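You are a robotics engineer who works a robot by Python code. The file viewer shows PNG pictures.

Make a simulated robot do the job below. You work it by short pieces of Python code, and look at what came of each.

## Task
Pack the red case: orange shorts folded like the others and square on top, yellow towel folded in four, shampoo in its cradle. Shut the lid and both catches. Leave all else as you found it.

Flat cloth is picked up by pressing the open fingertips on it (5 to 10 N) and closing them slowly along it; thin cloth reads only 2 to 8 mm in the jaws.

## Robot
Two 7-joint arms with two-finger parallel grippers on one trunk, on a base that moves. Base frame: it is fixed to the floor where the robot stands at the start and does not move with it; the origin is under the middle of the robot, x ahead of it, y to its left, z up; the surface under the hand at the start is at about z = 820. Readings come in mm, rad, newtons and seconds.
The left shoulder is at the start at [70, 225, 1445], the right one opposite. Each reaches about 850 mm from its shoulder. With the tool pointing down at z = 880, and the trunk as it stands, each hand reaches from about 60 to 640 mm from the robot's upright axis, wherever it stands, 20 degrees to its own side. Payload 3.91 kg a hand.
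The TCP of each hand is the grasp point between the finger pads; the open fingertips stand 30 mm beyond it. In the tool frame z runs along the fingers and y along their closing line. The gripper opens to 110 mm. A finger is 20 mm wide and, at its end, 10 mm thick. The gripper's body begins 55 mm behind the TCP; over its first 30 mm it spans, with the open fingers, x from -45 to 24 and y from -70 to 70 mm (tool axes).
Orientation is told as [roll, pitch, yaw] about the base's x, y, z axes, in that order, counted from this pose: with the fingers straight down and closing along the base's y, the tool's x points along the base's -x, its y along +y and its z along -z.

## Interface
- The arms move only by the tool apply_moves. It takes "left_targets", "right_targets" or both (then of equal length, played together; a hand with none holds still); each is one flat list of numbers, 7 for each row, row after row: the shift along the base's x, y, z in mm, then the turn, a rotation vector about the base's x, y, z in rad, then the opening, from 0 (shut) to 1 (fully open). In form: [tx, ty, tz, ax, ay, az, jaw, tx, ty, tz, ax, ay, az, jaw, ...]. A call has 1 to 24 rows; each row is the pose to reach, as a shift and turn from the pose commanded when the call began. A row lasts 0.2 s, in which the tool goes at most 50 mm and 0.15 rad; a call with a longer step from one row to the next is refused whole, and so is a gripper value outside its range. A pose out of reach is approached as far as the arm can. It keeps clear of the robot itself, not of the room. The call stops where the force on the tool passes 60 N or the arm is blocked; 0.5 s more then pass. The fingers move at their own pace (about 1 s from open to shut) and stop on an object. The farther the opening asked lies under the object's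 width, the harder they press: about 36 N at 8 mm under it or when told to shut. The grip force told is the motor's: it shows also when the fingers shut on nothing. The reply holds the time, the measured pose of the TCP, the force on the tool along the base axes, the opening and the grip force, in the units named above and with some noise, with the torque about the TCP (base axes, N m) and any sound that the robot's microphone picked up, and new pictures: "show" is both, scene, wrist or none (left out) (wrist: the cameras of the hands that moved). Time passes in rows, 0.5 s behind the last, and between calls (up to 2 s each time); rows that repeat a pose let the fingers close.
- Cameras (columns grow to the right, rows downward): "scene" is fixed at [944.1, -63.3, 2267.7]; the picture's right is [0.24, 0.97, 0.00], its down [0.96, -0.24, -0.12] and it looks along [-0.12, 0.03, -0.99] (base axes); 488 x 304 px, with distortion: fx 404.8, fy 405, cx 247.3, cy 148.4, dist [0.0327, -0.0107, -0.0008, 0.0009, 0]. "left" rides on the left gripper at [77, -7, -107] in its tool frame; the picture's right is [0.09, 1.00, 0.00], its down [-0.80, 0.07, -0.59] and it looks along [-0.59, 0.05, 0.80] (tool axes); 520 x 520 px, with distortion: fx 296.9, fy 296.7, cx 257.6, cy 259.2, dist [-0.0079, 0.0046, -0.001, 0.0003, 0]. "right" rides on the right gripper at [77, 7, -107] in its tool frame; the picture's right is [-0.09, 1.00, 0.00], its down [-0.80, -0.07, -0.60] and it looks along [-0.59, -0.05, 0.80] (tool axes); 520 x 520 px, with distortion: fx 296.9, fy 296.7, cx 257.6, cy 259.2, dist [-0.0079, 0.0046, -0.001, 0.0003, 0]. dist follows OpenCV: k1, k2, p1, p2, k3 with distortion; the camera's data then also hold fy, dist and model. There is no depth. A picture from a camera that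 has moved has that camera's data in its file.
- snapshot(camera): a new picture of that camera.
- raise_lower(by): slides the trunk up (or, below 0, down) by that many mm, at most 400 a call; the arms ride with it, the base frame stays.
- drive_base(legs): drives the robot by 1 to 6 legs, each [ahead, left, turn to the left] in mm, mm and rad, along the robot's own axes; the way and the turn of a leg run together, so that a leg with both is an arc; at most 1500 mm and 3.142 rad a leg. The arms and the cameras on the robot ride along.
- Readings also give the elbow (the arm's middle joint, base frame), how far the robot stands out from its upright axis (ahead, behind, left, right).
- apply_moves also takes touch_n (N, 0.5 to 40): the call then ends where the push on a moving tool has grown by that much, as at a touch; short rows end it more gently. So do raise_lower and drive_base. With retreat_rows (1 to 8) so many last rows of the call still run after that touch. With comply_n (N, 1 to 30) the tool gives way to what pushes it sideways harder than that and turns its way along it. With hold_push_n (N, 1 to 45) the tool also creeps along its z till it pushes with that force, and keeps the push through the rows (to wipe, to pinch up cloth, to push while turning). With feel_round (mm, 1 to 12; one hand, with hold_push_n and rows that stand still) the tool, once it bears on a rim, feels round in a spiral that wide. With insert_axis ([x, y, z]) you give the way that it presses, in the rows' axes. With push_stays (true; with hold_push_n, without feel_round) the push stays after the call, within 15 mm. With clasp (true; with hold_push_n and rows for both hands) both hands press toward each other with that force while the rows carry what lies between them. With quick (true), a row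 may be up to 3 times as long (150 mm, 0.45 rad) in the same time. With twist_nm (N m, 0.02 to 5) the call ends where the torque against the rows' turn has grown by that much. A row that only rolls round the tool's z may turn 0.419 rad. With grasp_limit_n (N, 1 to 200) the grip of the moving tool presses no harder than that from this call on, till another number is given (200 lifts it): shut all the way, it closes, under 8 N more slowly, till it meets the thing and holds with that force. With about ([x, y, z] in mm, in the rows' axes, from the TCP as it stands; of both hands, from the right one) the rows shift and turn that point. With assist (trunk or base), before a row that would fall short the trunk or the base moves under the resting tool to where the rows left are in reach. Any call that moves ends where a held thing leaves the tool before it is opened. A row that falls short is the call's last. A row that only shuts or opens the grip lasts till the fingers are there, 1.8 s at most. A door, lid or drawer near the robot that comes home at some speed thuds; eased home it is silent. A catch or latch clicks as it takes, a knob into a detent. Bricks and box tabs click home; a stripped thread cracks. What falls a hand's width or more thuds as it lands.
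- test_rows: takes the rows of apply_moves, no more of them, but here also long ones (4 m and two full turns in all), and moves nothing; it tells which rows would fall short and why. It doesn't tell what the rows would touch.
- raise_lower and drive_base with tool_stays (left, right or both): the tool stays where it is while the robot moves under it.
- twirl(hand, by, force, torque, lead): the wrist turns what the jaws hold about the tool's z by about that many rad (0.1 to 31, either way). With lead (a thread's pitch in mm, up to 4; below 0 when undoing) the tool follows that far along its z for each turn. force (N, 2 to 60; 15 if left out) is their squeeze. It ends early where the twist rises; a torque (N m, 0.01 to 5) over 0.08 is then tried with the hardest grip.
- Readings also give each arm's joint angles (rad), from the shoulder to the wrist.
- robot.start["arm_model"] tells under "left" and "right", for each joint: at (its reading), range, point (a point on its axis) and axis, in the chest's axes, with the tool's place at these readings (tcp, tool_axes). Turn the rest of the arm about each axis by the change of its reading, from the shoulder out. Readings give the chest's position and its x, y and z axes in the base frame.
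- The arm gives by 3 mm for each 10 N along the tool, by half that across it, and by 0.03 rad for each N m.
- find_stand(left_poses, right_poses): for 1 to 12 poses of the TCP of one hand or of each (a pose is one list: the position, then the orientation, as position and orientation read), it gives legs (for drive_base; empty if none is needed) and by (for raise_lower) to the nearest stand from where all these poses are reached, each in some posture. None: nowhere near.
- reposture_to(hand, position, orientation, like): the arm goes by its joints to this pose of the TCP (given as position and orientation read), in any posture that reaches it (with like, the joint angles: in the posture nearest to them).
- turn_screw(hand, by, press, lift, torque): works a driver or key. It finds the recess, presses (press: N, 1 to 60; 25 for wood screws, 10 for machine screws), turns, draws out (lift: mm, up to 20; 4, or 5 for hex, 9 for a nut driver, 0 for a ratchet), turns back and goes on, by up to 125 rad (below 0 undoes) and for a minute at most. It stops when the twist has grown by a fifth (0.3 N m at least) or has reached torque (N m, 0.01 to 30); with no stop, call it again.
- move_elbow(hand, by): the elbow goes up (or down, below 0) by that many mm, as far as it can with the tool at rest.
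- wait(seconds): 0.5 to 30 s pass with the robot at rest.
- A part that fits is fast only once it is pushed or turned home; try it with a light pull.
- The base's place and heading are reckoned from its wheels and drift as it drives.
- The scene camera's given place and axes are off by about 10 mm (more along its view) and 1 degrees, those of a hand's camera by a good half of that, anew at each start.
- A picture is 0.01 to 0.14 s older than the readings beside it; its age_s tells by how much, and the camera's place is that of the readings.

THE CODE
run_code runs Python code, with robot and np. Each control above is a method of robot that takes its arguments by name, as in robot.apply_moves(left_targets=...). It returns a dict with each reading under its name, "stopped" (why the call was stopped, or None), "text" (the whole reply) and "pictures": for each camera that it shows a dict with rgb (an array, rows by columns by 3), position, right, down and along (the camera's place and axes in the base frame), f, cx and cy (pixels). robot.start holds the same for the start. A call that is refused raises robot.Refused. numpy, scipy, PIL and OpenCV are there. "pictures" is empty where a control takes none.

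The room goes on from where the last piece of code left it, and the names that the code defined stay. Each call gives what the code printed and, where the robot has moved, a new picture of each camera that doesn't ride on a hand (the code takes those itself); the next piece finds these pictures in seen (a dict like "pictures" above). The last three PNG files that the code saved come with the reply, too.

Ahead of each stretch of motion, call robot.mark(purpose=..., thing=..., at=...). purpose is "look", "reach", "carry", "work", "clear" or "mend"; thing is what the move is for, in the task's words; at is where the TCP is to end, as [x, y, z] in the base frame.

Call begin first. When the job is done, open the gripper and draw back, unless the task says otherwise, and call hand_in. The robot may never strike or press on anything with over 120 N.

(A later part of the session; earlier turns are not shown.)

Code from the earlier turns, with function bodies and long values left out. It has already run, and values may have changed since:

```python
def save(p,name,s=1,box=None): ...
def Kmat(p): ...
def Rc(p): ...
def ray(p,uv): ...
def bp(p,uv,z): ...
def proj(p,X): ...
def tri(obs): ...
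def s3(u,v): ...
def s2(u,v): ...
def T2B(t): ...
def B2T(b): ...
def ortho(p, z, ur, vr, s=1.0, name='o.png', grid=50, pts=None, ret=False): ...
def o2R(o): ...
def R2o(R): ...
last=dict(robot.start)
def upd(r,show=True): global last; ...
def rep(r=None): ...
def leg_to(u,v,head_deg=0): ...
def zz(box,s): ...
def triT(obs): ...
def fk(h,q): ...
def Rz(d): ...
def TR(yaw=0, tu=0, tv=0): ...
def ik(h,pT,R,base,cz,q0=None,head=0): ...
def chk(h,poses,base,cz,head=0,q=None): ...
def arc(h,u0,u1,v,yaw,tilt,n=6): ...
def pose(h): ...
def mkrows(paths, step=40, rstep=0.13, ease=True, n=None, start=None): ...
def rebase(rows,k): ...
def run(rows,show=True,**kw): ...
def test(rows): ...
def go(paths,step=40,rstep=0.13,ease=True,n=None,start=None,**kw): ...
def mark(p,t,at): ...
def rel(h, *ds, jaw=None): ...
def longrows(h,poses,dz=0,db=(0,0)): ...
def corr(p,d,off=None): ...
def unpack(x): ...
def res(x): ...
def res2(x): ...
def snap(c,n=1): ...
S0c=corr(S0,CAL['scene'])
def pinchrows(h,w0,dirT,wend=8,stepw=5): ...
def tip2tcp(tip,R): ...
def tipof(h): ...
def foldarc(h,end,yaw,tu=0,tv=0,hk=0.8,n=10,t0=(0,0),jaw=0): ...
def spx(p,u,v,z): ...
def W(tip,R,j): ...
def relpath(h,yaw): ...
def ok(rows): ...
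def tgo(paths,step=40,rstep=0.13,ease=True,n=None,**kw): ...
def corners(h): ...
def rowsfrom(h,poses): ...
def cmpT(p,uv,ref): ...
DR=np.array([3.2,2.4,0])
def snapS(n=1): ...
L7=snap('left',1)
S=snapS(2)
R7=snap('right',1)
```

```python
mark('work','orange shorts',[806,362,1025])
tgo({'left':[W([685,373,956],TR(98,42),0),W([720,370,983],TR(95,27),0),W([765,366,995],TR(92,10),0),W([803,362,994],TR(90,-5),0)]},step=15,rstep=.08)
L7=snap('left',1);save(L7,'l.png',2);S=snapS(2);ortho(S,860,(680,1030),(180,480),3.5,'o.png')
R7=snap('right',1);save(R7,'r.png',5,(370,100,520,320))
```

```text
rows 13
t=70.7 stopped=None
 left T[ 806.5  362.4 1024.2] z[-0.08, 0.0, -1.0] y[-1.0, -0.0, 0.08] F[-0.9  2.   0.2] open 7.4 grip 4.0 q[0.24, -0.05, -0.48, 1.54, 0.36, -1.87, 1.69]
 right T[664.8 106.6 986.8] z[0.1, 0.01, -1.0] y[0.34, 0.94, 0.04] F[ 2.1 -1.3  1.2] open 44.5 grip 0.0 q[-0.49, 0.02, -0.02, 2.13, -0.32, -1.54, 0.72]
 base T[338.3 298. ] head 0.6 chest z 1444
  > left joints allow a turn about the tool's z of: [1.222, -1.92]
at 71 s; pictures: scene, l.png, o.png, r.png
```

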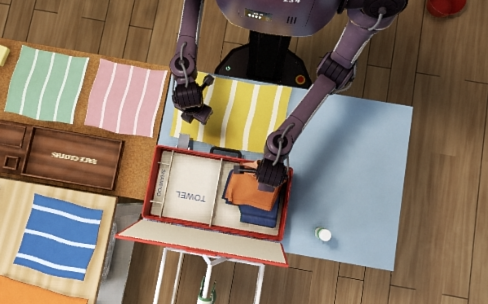

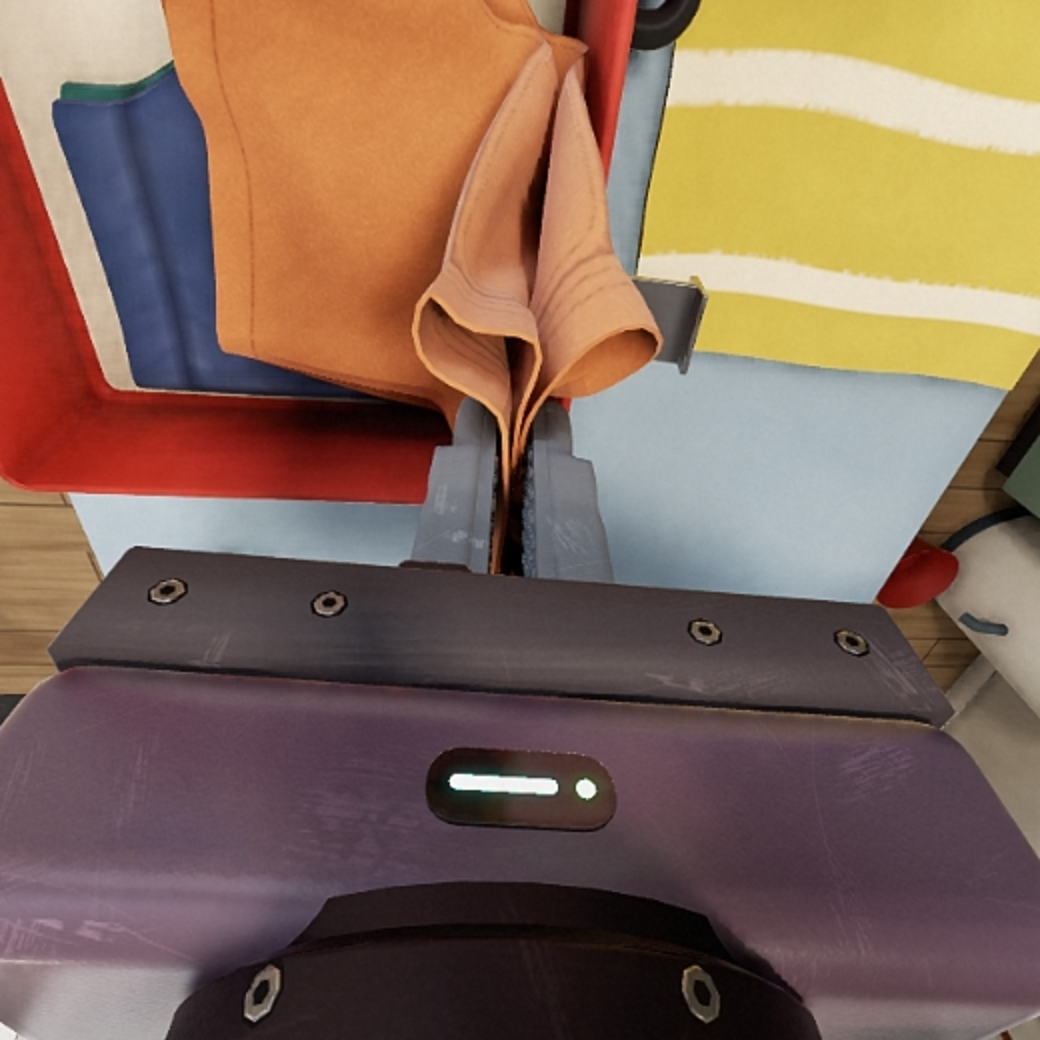

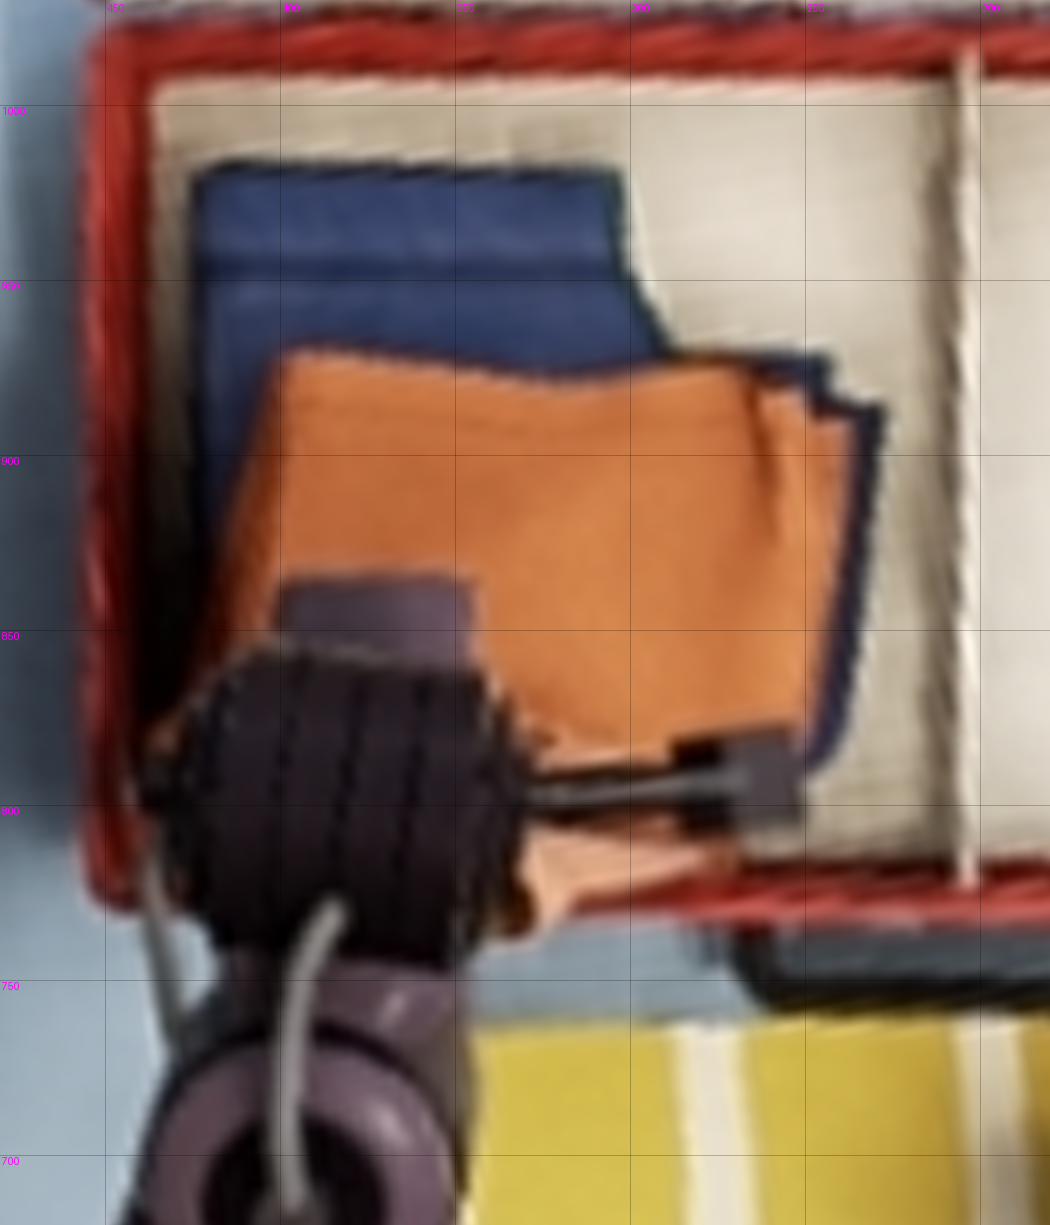

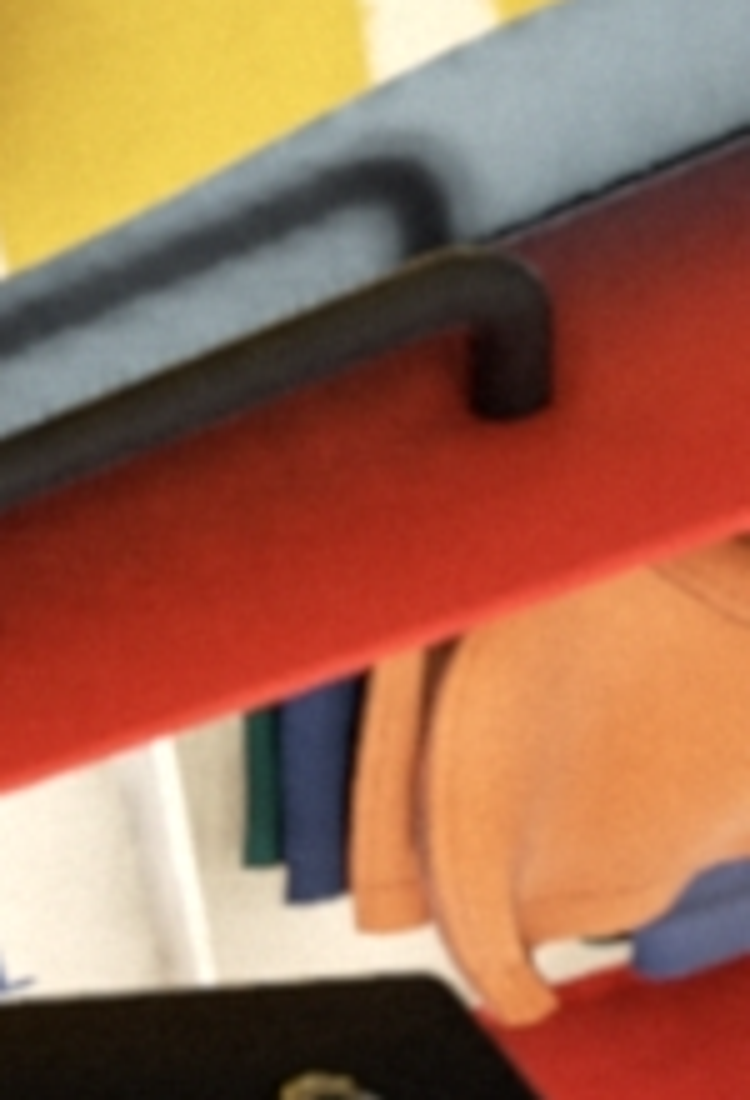

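```python
mark('work','orange shorts',[938,357,908])
rows=mkrows({'left':[W([858,358,980],TR(90,-9),0),W([905,355,950],TR(90,-9),0),W([932,356,924],TR(90,-7),0)]},step=16,rstep=.08)
if ok(rows):
    run(rows,show=False)
    upd(robot.raise_lower(by=-45))
    L7=snap('left',1);save(L7,'l.png',2);S=snapS(2);ortho(S,865,(730,1030),(180,480),3.5,'o.png')
    R7=snap('right',1);save(R7,'r.png',5,(370,100,520,320));print(tipof('left'))
```

```text
TEST(11 rows): left hand would fall short: row 6, 7, 8, 9, 10, 11 (row 6: the arm would meet the robot's body; short by 14.0 mm and 0.0 rad; another posture of the arm reaches the last pose; with assist the robot looks for a place from which the rows are in reach)
at 71 s; pictures: scene
```

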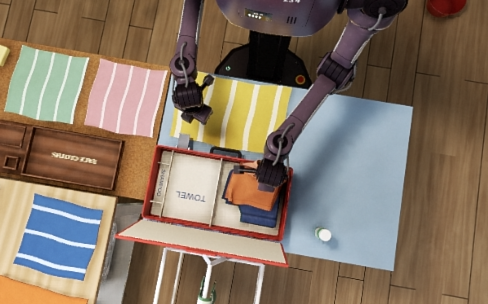

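```python
def virt(h,poses,dz=0,db=(0,0),turn=0):
    # rows to test poses as they would be after the trunk sank by dz, the base shifted by db (table axes) and turned by turn (deg)
    b=last['robot x, y, heading'];c=B2T([b[0],b[1],0]);out=[]
    for q in poses:
        p,R=q[0],q[1]
        p2=Rz(-turn)@(np.array(p,float)-c-[db[0],db[1],0])+c+[0,0,dz];out.append((p2,Rz(-turn)@R))
    return longrows(h,out)
path=[W([803,362,994],TR(90,-5),0),W([858,358,980],TR(90,-9),0),W([885,356,965],TR(90,-9),0),W([905,355,950],TR(90,-9),0),W([932,356,915],TR(90,-7),0),W([942,357,876],TR(90,-7),0),W([965,357,890],TR(90,3),0),W([950,357,960],TR(90,5),0)]
for dz,db,turn in((45,(0,0),0),(0,(0,0),-10),(40,(0,0),-10),(0,(20,-15),-10),(0,(0,0),-15),(30,(0,0),-15)):
    print(dz,db,turn,ok({'left':virt('left',path,dz,db,turn)}))
```

```text
45 (0, 0) 0 True
0 (0, 0) -10 True
40 (0, 0) -10 True
0 (20, -15) -10 True
0 (0, 0) -15 True
30 (0, 0) -15 True
at 71 s; pictures: scene
```

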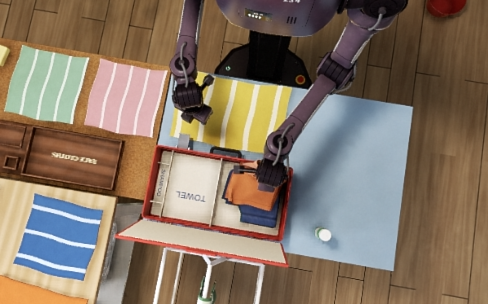

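```python
mark('work','orange shorts',[942,357,908])
upd(robot.raise_lower(by=-45,tool_stays='both'),False)
tgo({'left':[W([858,358,980],TR(90,-9),0),W([905,354,948],TR(90,-9),0),W([930,354,912],TR(90,-8),0),W([938,357,880],TR(90,-7),0)]},step=16,rstep=.08)
L7=snap('left',1);save(L7,'l.png',2);S=snapS(2);ortho(S,865,(730,1030),(180,480),3.5,'o.png')
R7=snap('right',1);save(R7,'r.png',5,(370,100,520,320));print(tipof('left'))
```

```text
rows 14
t=75.9 stopped=None
 left T[940.6 356.9 908.7] z[-0.13, 0.0, -0.99] y[-0.99, 0.0, 0.13] F[-0.8  0.3  1.6] open 7.4 grip 4.9 q[0.84, -0.26, -0.14, 0.41, 0.17, -1.4, 1.68]
 right T[664.  107.  986.7] z[0.1, 0.01, -1.0] y[0.34, 0.94, 0.04] F[ 1.5 -1.   0.8] open 44.5 grip 0.1 q[-0.48, -0.04, -0.0, 2.26, -0.33, -1.68, 0.67]
 base T[338.3 298. ] head 0.6 chest z 1399
  > left joints allow a turn about the tool's z of: [5.236, -0.524]
[936.8 356.9 878.9]
at 76 s; pictures: scene, l.png, o.png, r.png
```

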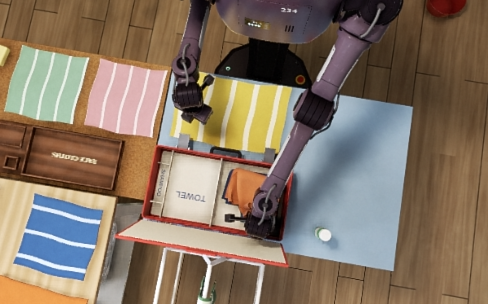

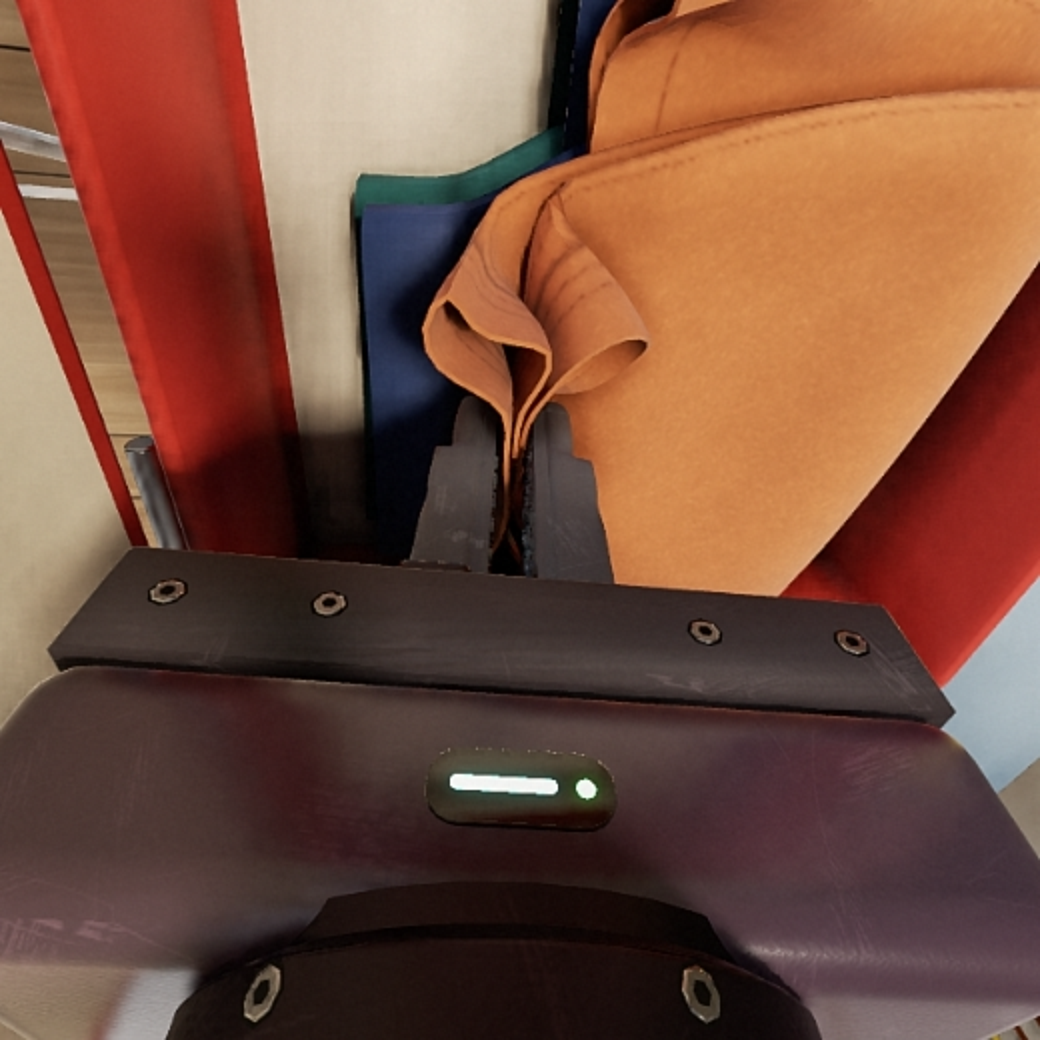

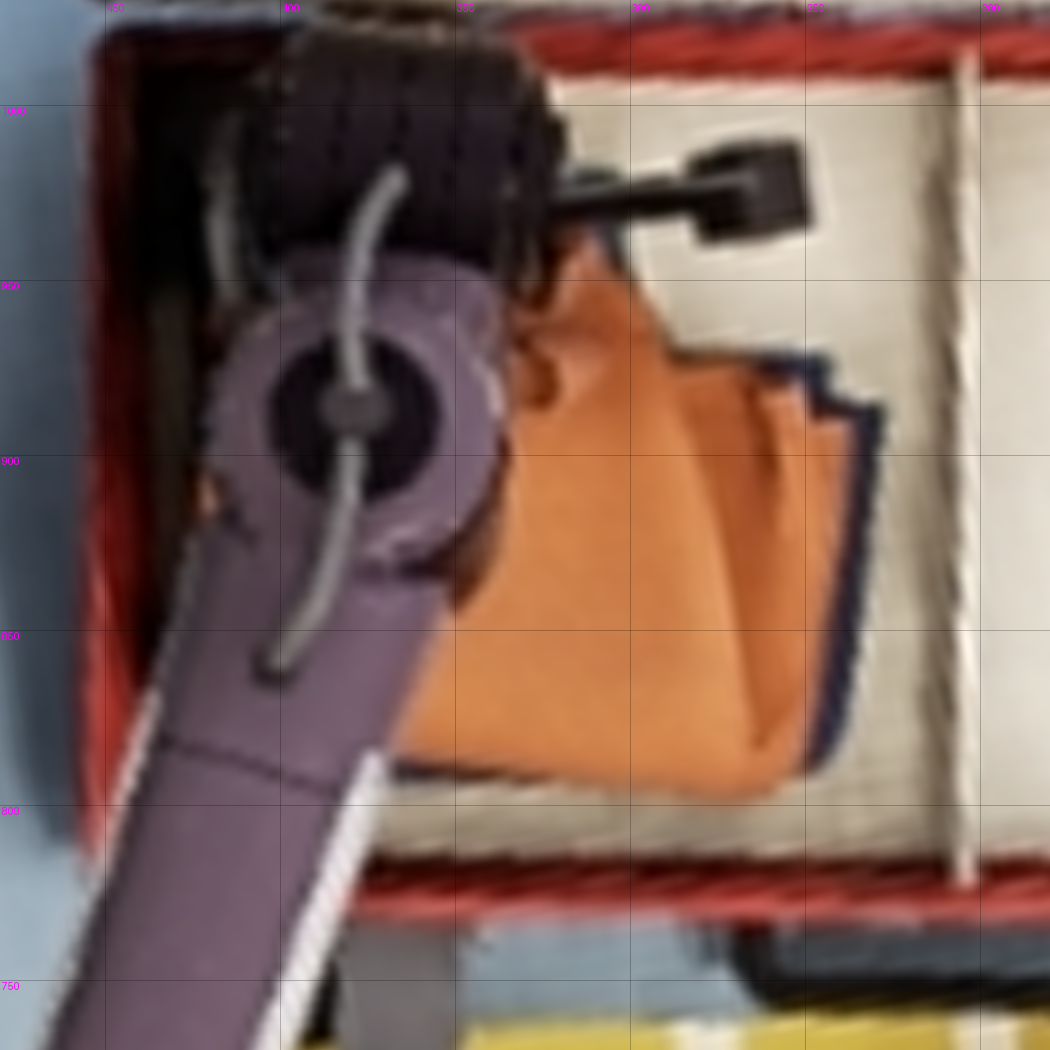

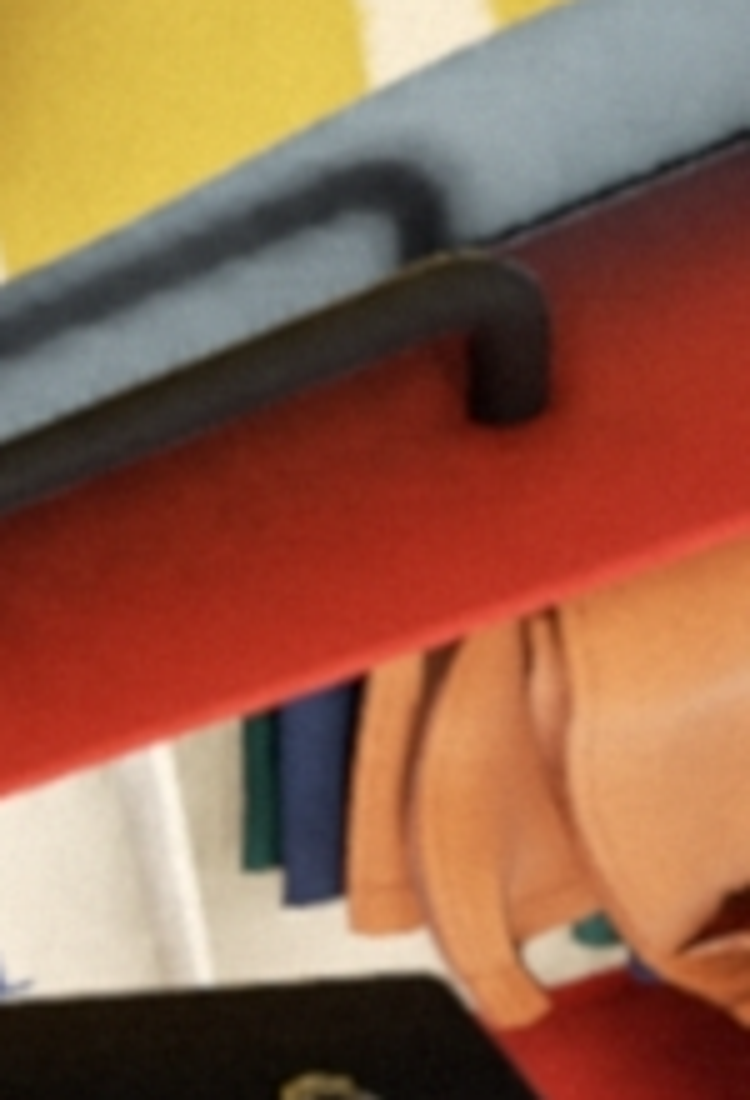

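```python
mark('clear','orange shorts',[880,375,1030])
rows=mkrows({'left':[W([940,357,878],TR(90,-3),.24),W([953,357,879],TR(90,6),.25),W([968,357,886],TR(90,13),.25),W([970,357,910],TR(90,15),.25),W([945,362,960],TR(90,14),.3),W([870,385,1000],TR(90,10),.4)]},step=22,rstep=.07)
if ok(rows):
    run(rows)
    L7=snap('left',1);save(L7,'l.png',2);S=snapS(2);ortho(S,865,(730,1030),(180,480),3.5,'o.png')
    R7=snap('right',1);save(R7,'r.png',5,(370,100,520,320))
```

```text
rows 15
t=80.1 stopped=None
 left T[ 865.7  384.4 1029.9] z[0.17, -0.01, -0.98] y[-0.98, -0.0, -0.17] F[-1.1  0.4  0.7] open 43.5 grip 0.1 q[0.3, -0.0, -0.45, 1.63, 0.33, -1.75, 1.68]
 right T[664.5 106.8 987. ] z[0.1, 0.01, -1.0] y[0.34, 0.94, 0.04] F[ 1.7 -0.8  0.9] open 44.5 grip 0.0 q[-0.48, -0.04, -0.0, 2.25, -0.33, -1.68, 0.67]
 base T[338.3 298. ] head 0.6 chest z 1399
  > left joints allow a turn about the tool's z of: [1.745, -2.094]
at 80 s; pictures: scene, l.png, o.png, r.png
```

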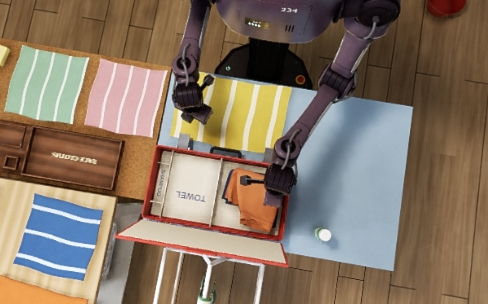

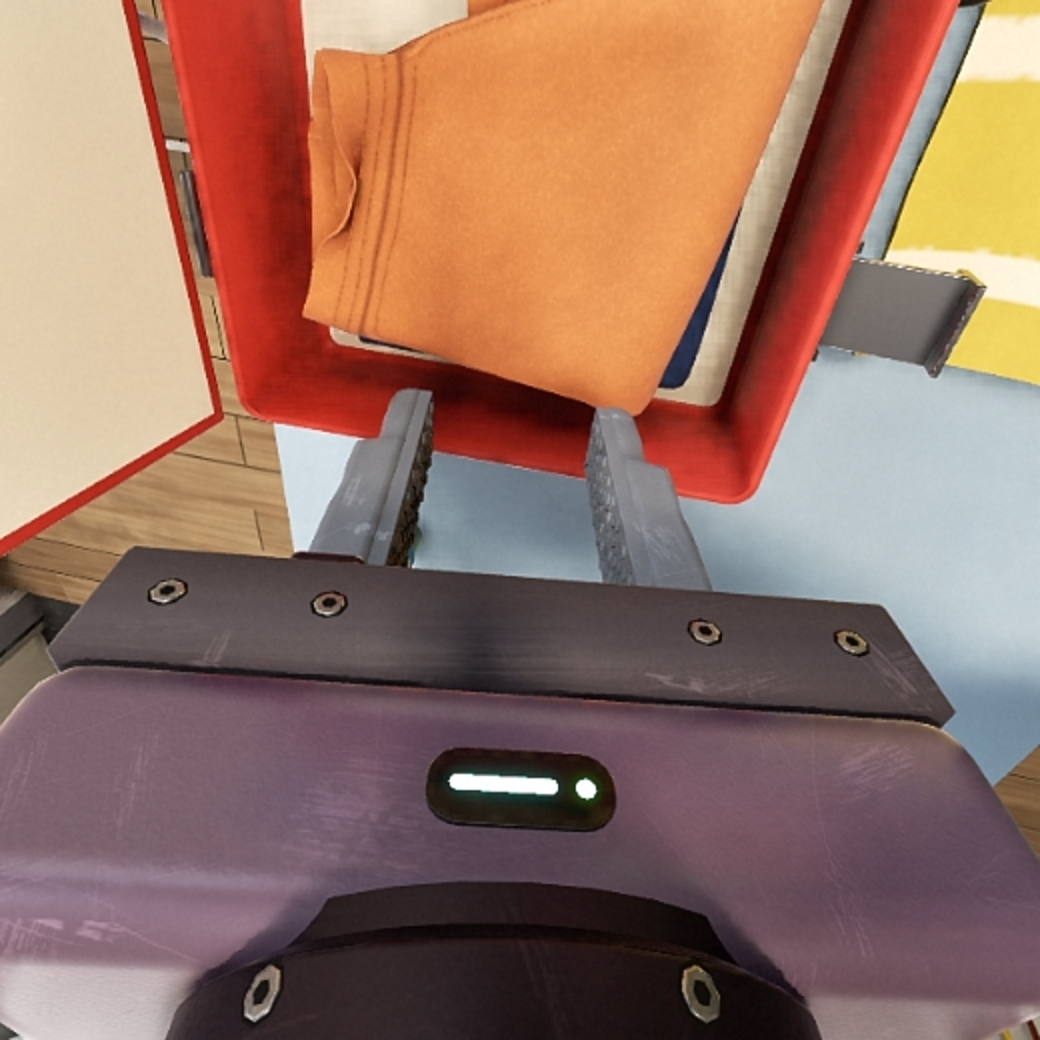

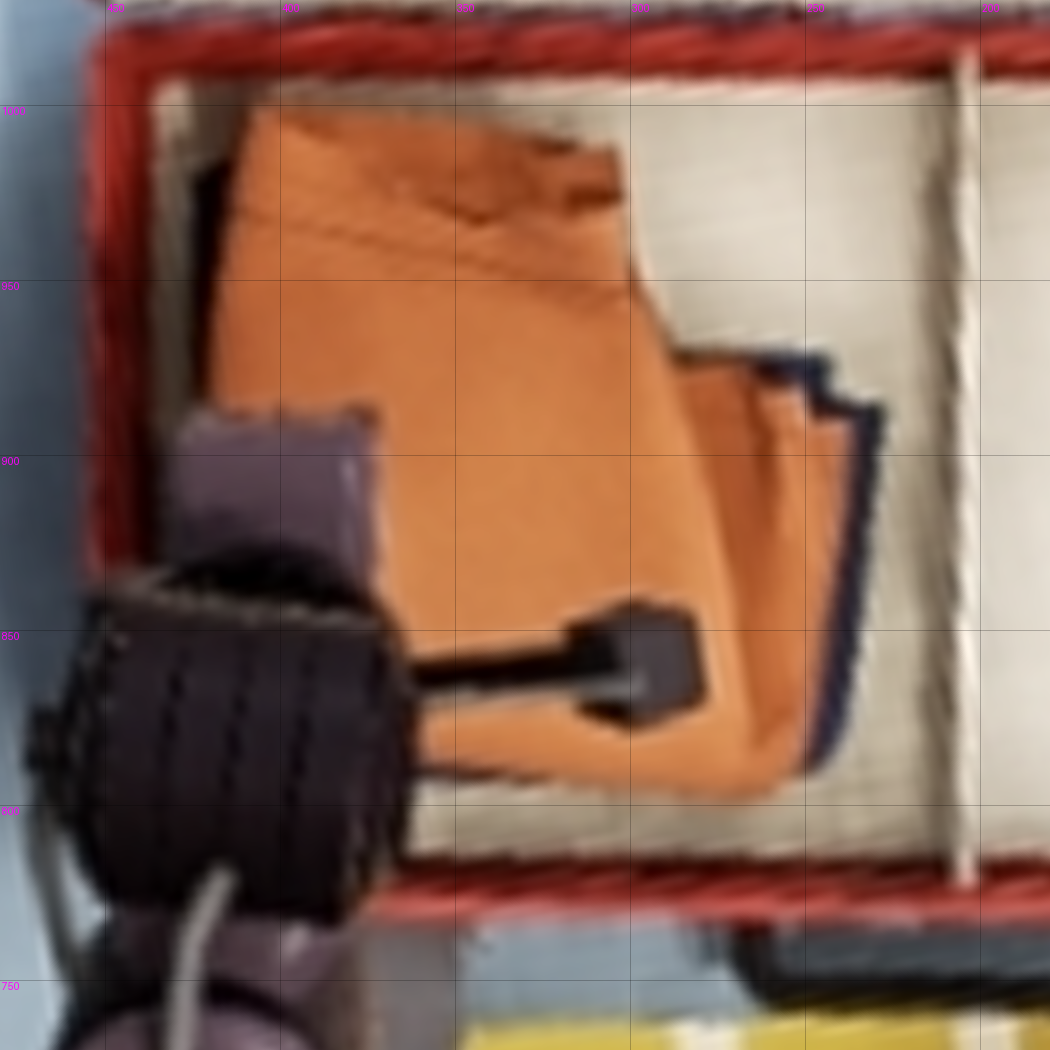

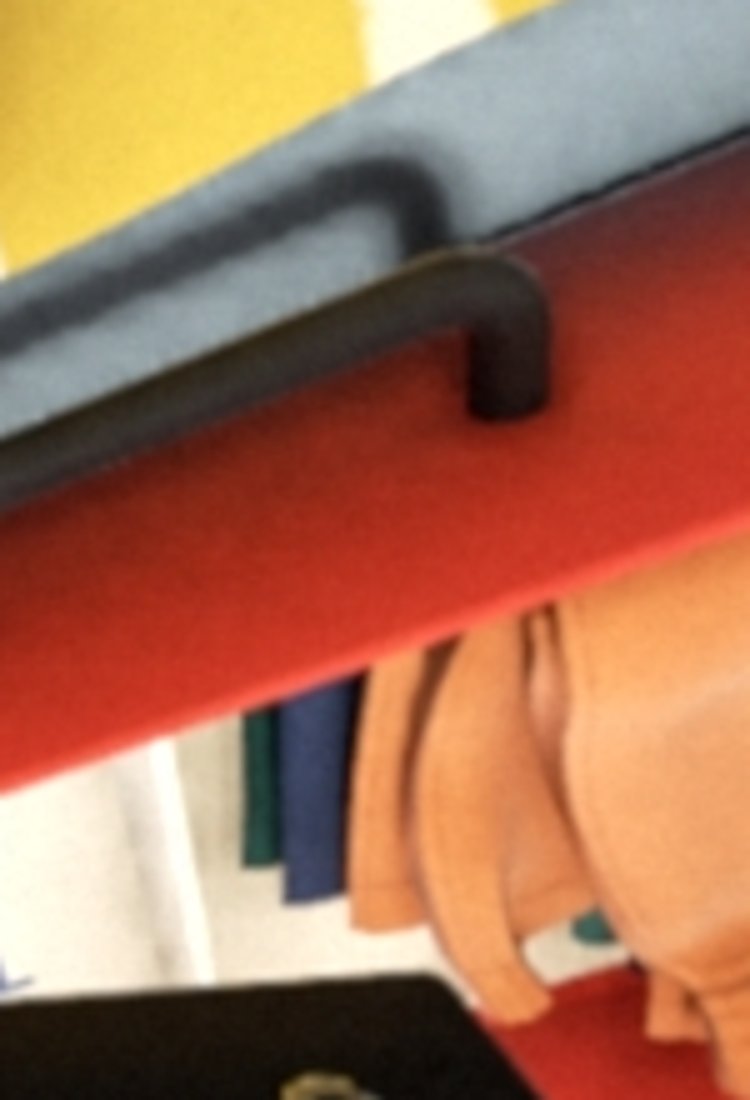

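```python
L8=snap('left',3);S8=snapS(6)
print('waist left corner',triT([(L8,s2(303,317)),(S8,spx(S8,1000,408,865))]))
print('waist right corner',triT([(L8,s2(316,50)),(S8,spx(S8,986,304,865))]))
print('band line right',triT([(L8,s2(400,52)),(S8,spx(S8,947,299,865))]),'left',triT([(L8,s2(363,333)),(S8,spx(S8,970,413,865))]))
ref=[(983,424),(981,303),(950,299),(930,288),(929,243),(914,241),(914,228),(815,243),(808,255),(808,415),(815,424)]
for z in (872,):
    ortho(L8,z,(770,1020),(220,460),4,'ol.png',pts=ref)
ortho(S8,868,(770,1020),(220,460),4,'o.png',pts=ref)
S0d=dict(S0c);S0d['position']=S0c['position']+T2B(DR);ortho(S0d,848,(770,1020),(220,460),4,'o0.png',pts=ref)
```

```text
waist left corner (array([998.3, 408.9, 874.6]), [array([-1.2, -1.8]), array([ 0.5, -0.2])])
waist right corner (array([986.3, 304.6, 860.6]), [array([-0.1, -1.1]), array([0.2, 0. ])])
band line right (array([946.8, 300.9, 872.5]), [array([-0. , -3.1]), array([0.5, 0.1])]) left (array([968.8, 413.6, 871.5]), [array([-0.9, -1.2]), array([ 0.3, -0.2])])
at 80 s; pictures: ol.png, o.png, o0.png
```

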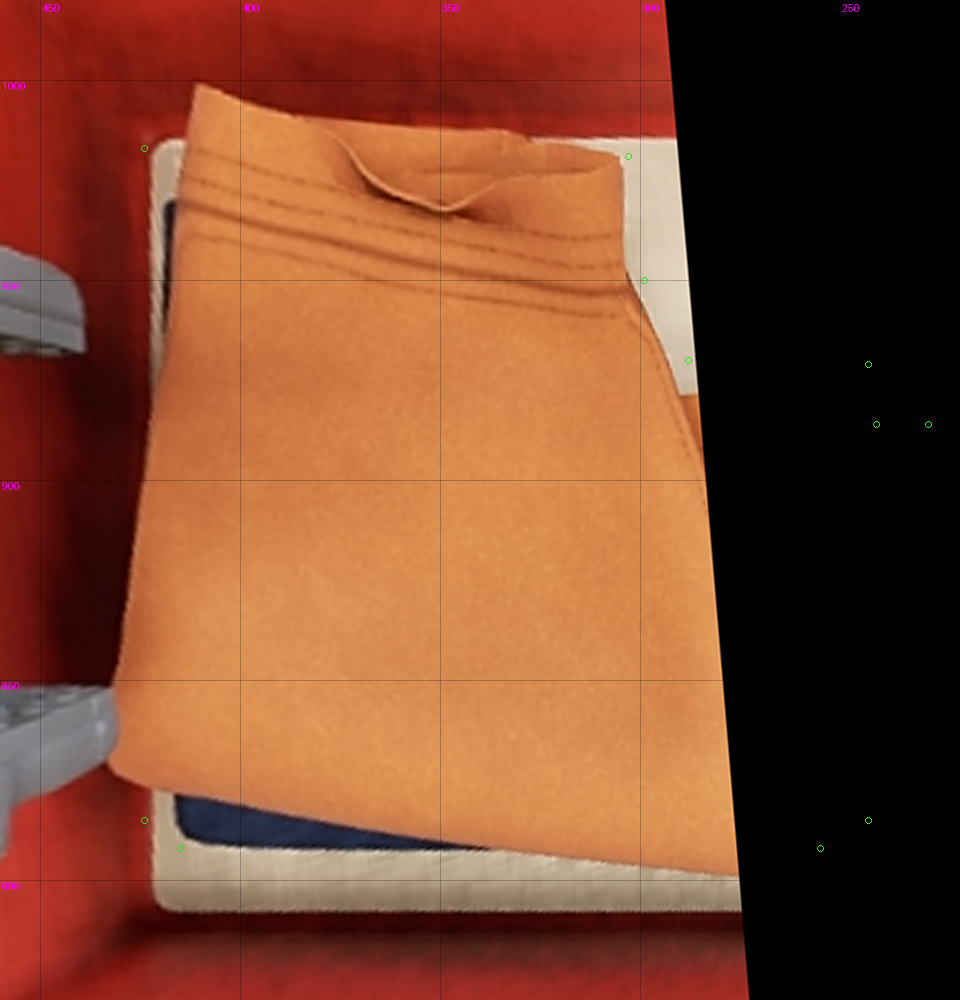

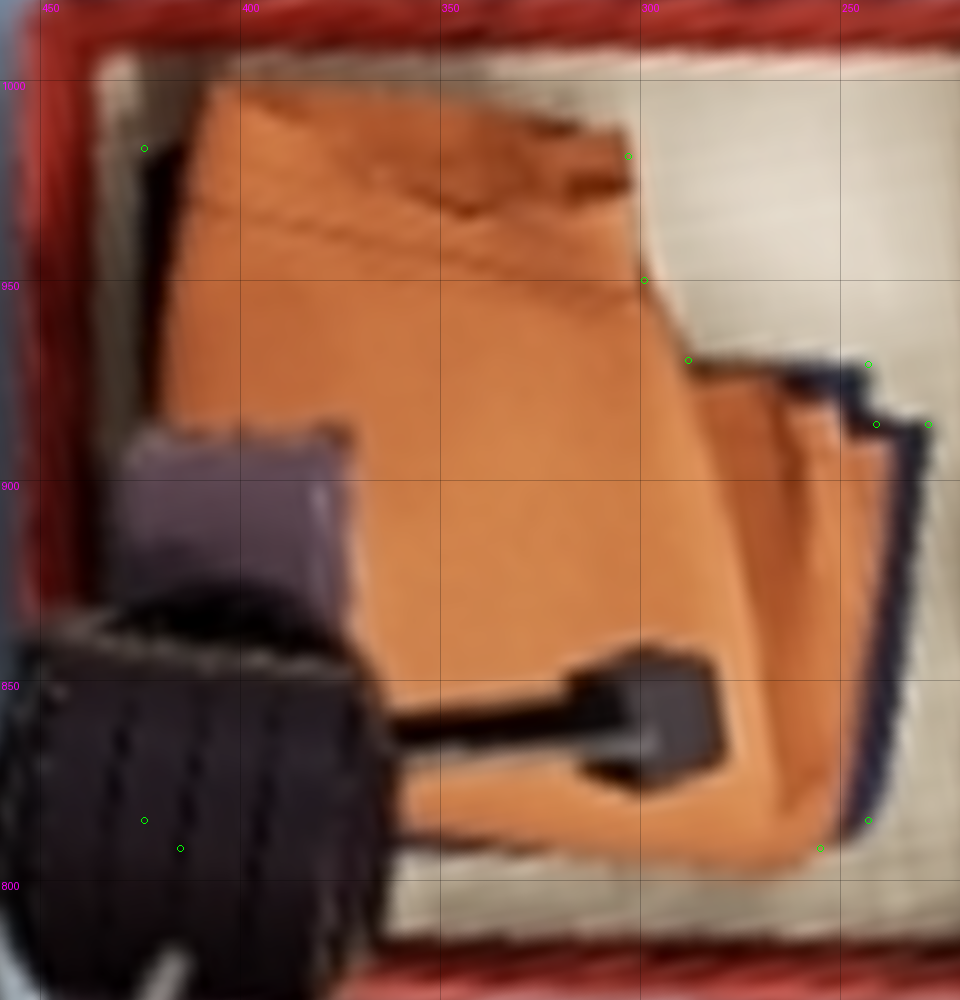

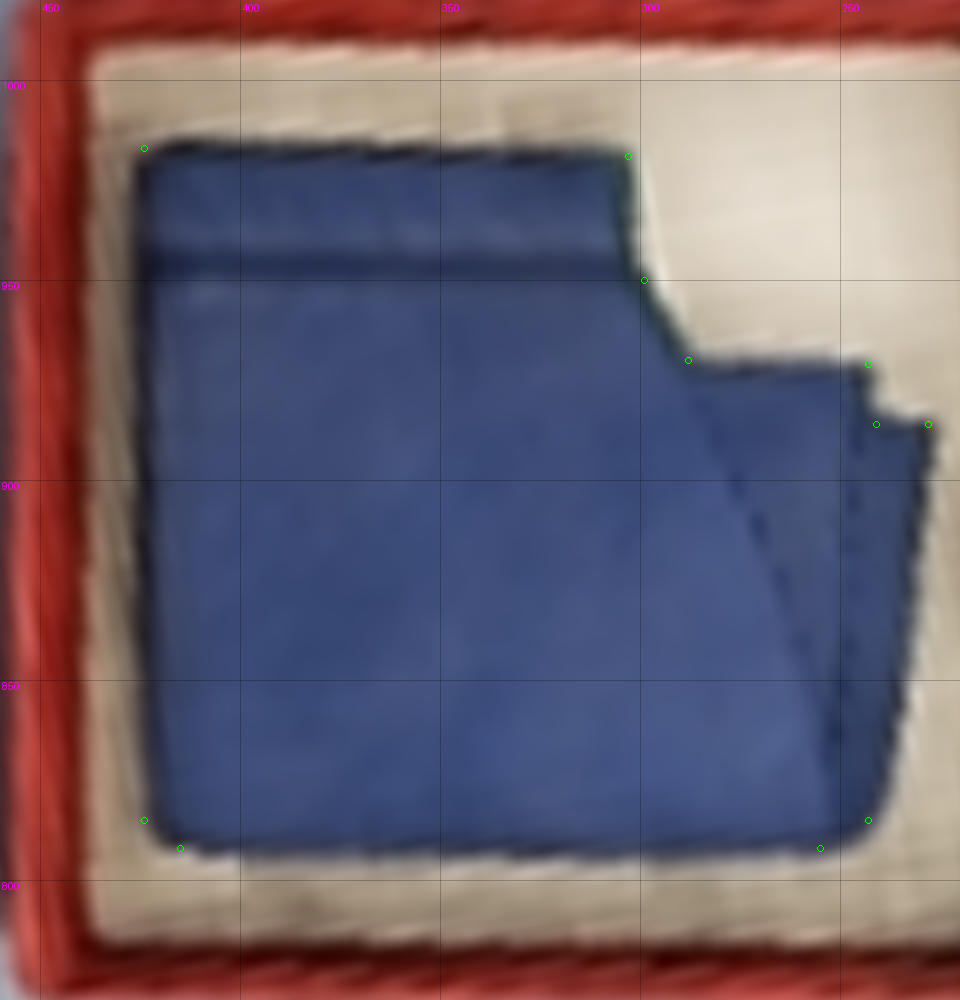

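```python
mark('work','orange shorts',[882,388,895])
tgo({'left':[W([880,388,930],TR(84,2),.55),W([882,388,872],TR(83,0),.55)]},step=28)
r=run({'left':rel('left',*[(0,0,0)]*7)},hold_push_n=3.5)
print(corners('left'),B2T(last['left_torque'])*100)
L9=snap('left',1);save(L9,'l.png',2)
```

```text
rows 7
t=82.0 stopped=None
 left T[881.9 387.8 902.1] z[-0.0, 0.0, -1.0] y[-0.99, 0.12, 0.0] F[0.5 1.3 3.2] open 60.8 grip 0.1 q[0.38, -0.13, -0.29, 1.12, 0.24, -1.52, 1.52]
 right T[664.3 106.6 987. ] z[0.1, 0.01, -1.0] y[0.34, 0.94, 0.04] F[ 1.9 -0.8  0.9] open 44.5 grip 0.0 q[-0.48, -0.04, -0.0, 2.26, -0.33, -1.68, 0.67]
 base T[338.3 298. ] head 0.6 chest z 1399
  > left joints allow a turn about the tool's z of: [6.283, -0.349]
rows 7
t=83.7 stopped=None
 left T[881.6 387.6 901. ] z[-0.0, 0.0, -1.0] y[-0.99, 0.12, 0.0] F[-0.7  1.2  3.1] open 60.8 grip 0.0 q[0.38, -0.13, -0.29, 1.11, 0.24, -1.52, 1.52]
 right T[664.4 106.8 987. ] z[0.1, 0.01, -1.0] y[0.34, 0.94, 0.04] F[ 1.7 -0.8  0.8] open 44.5 grip 0.0 q[-0.48, -0.04, -0.0, 2.25, -0.33, -1.68, 0.67]
 base T[338.3 298. ] head 0.6 chest z 1399
  > left joints allow a turn about the tool's z of: [6.283, -0.175]
[array([919.6, 383.2, 870.9]), array([911.7, 384.2, 870.9]), array([851.3, 391.3, 871.1]), array([843.4, 392.2, 871.1])] [-6.3 -0.5  2. ]
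at 84 s; pictures: scene, l.png
```

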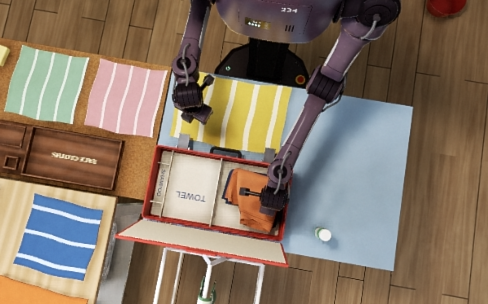

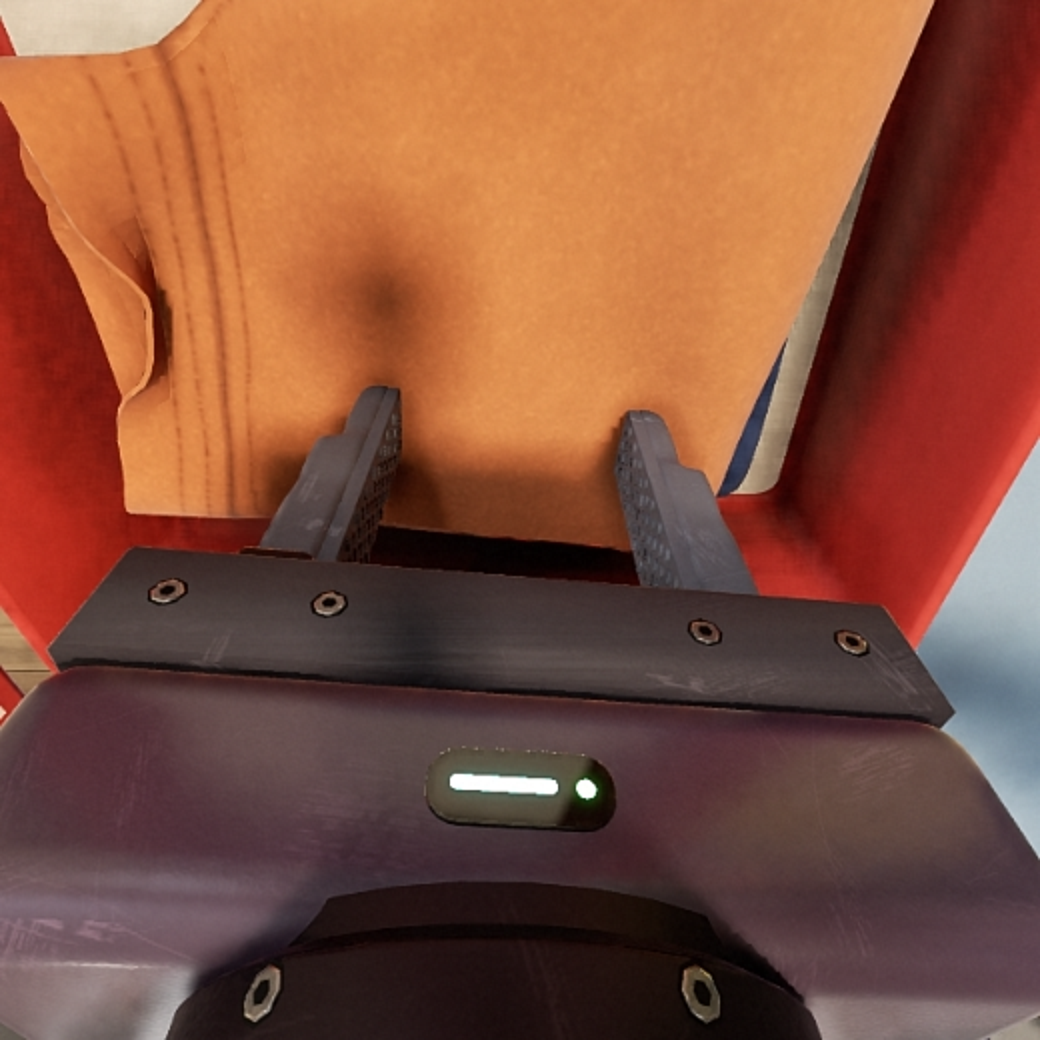

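```python
mark('work','orange shorts',[868,387,899])
tgo({'left':[W([881,387.6,869],TR(83.5,0),.55),W([868,387,869],TR(91,0),.55)]},n=6,ease=False)
L9=snap('left',1);save(L9,'l.png',2);S8=snapS(3);ortho(S8,868,(770,1020),(220,460),4,'o.png',pts=ref);ortho(L9,872,(770,1020),(220,460),4,'ol.png',pts=ref)
```

```text
rows 6
t=85.3 stopped=None
 left T[868.3 387.3 899.9] z[0.0, 0.01, -1.0] y[-1.0, -0.01, -0.0] F[0.9 2.  5.3] open 60.8 grip 0.1 q[0.34, -0.13, -0.32, 1.18, 0.32, -1.52, 1.59]
 right T[664.3 106.7 987. ] z[0.1, 0.01, -1.0] y[0.34, 0.94, 0.04] F[ 1.7 -0.8  0.7] open 44.5 grip 0.1 q[-0.48, -0.04, -0.0, 2.25, -0.33, -1.68, 0.67]
 base T[338.3 298. ] head 0.6 chest z 1399
  > left joints allow a turn about the tool's z of: [6.283, -0.175]
at 85 s; pictures: scene, l.png, o.png, ol.png
```

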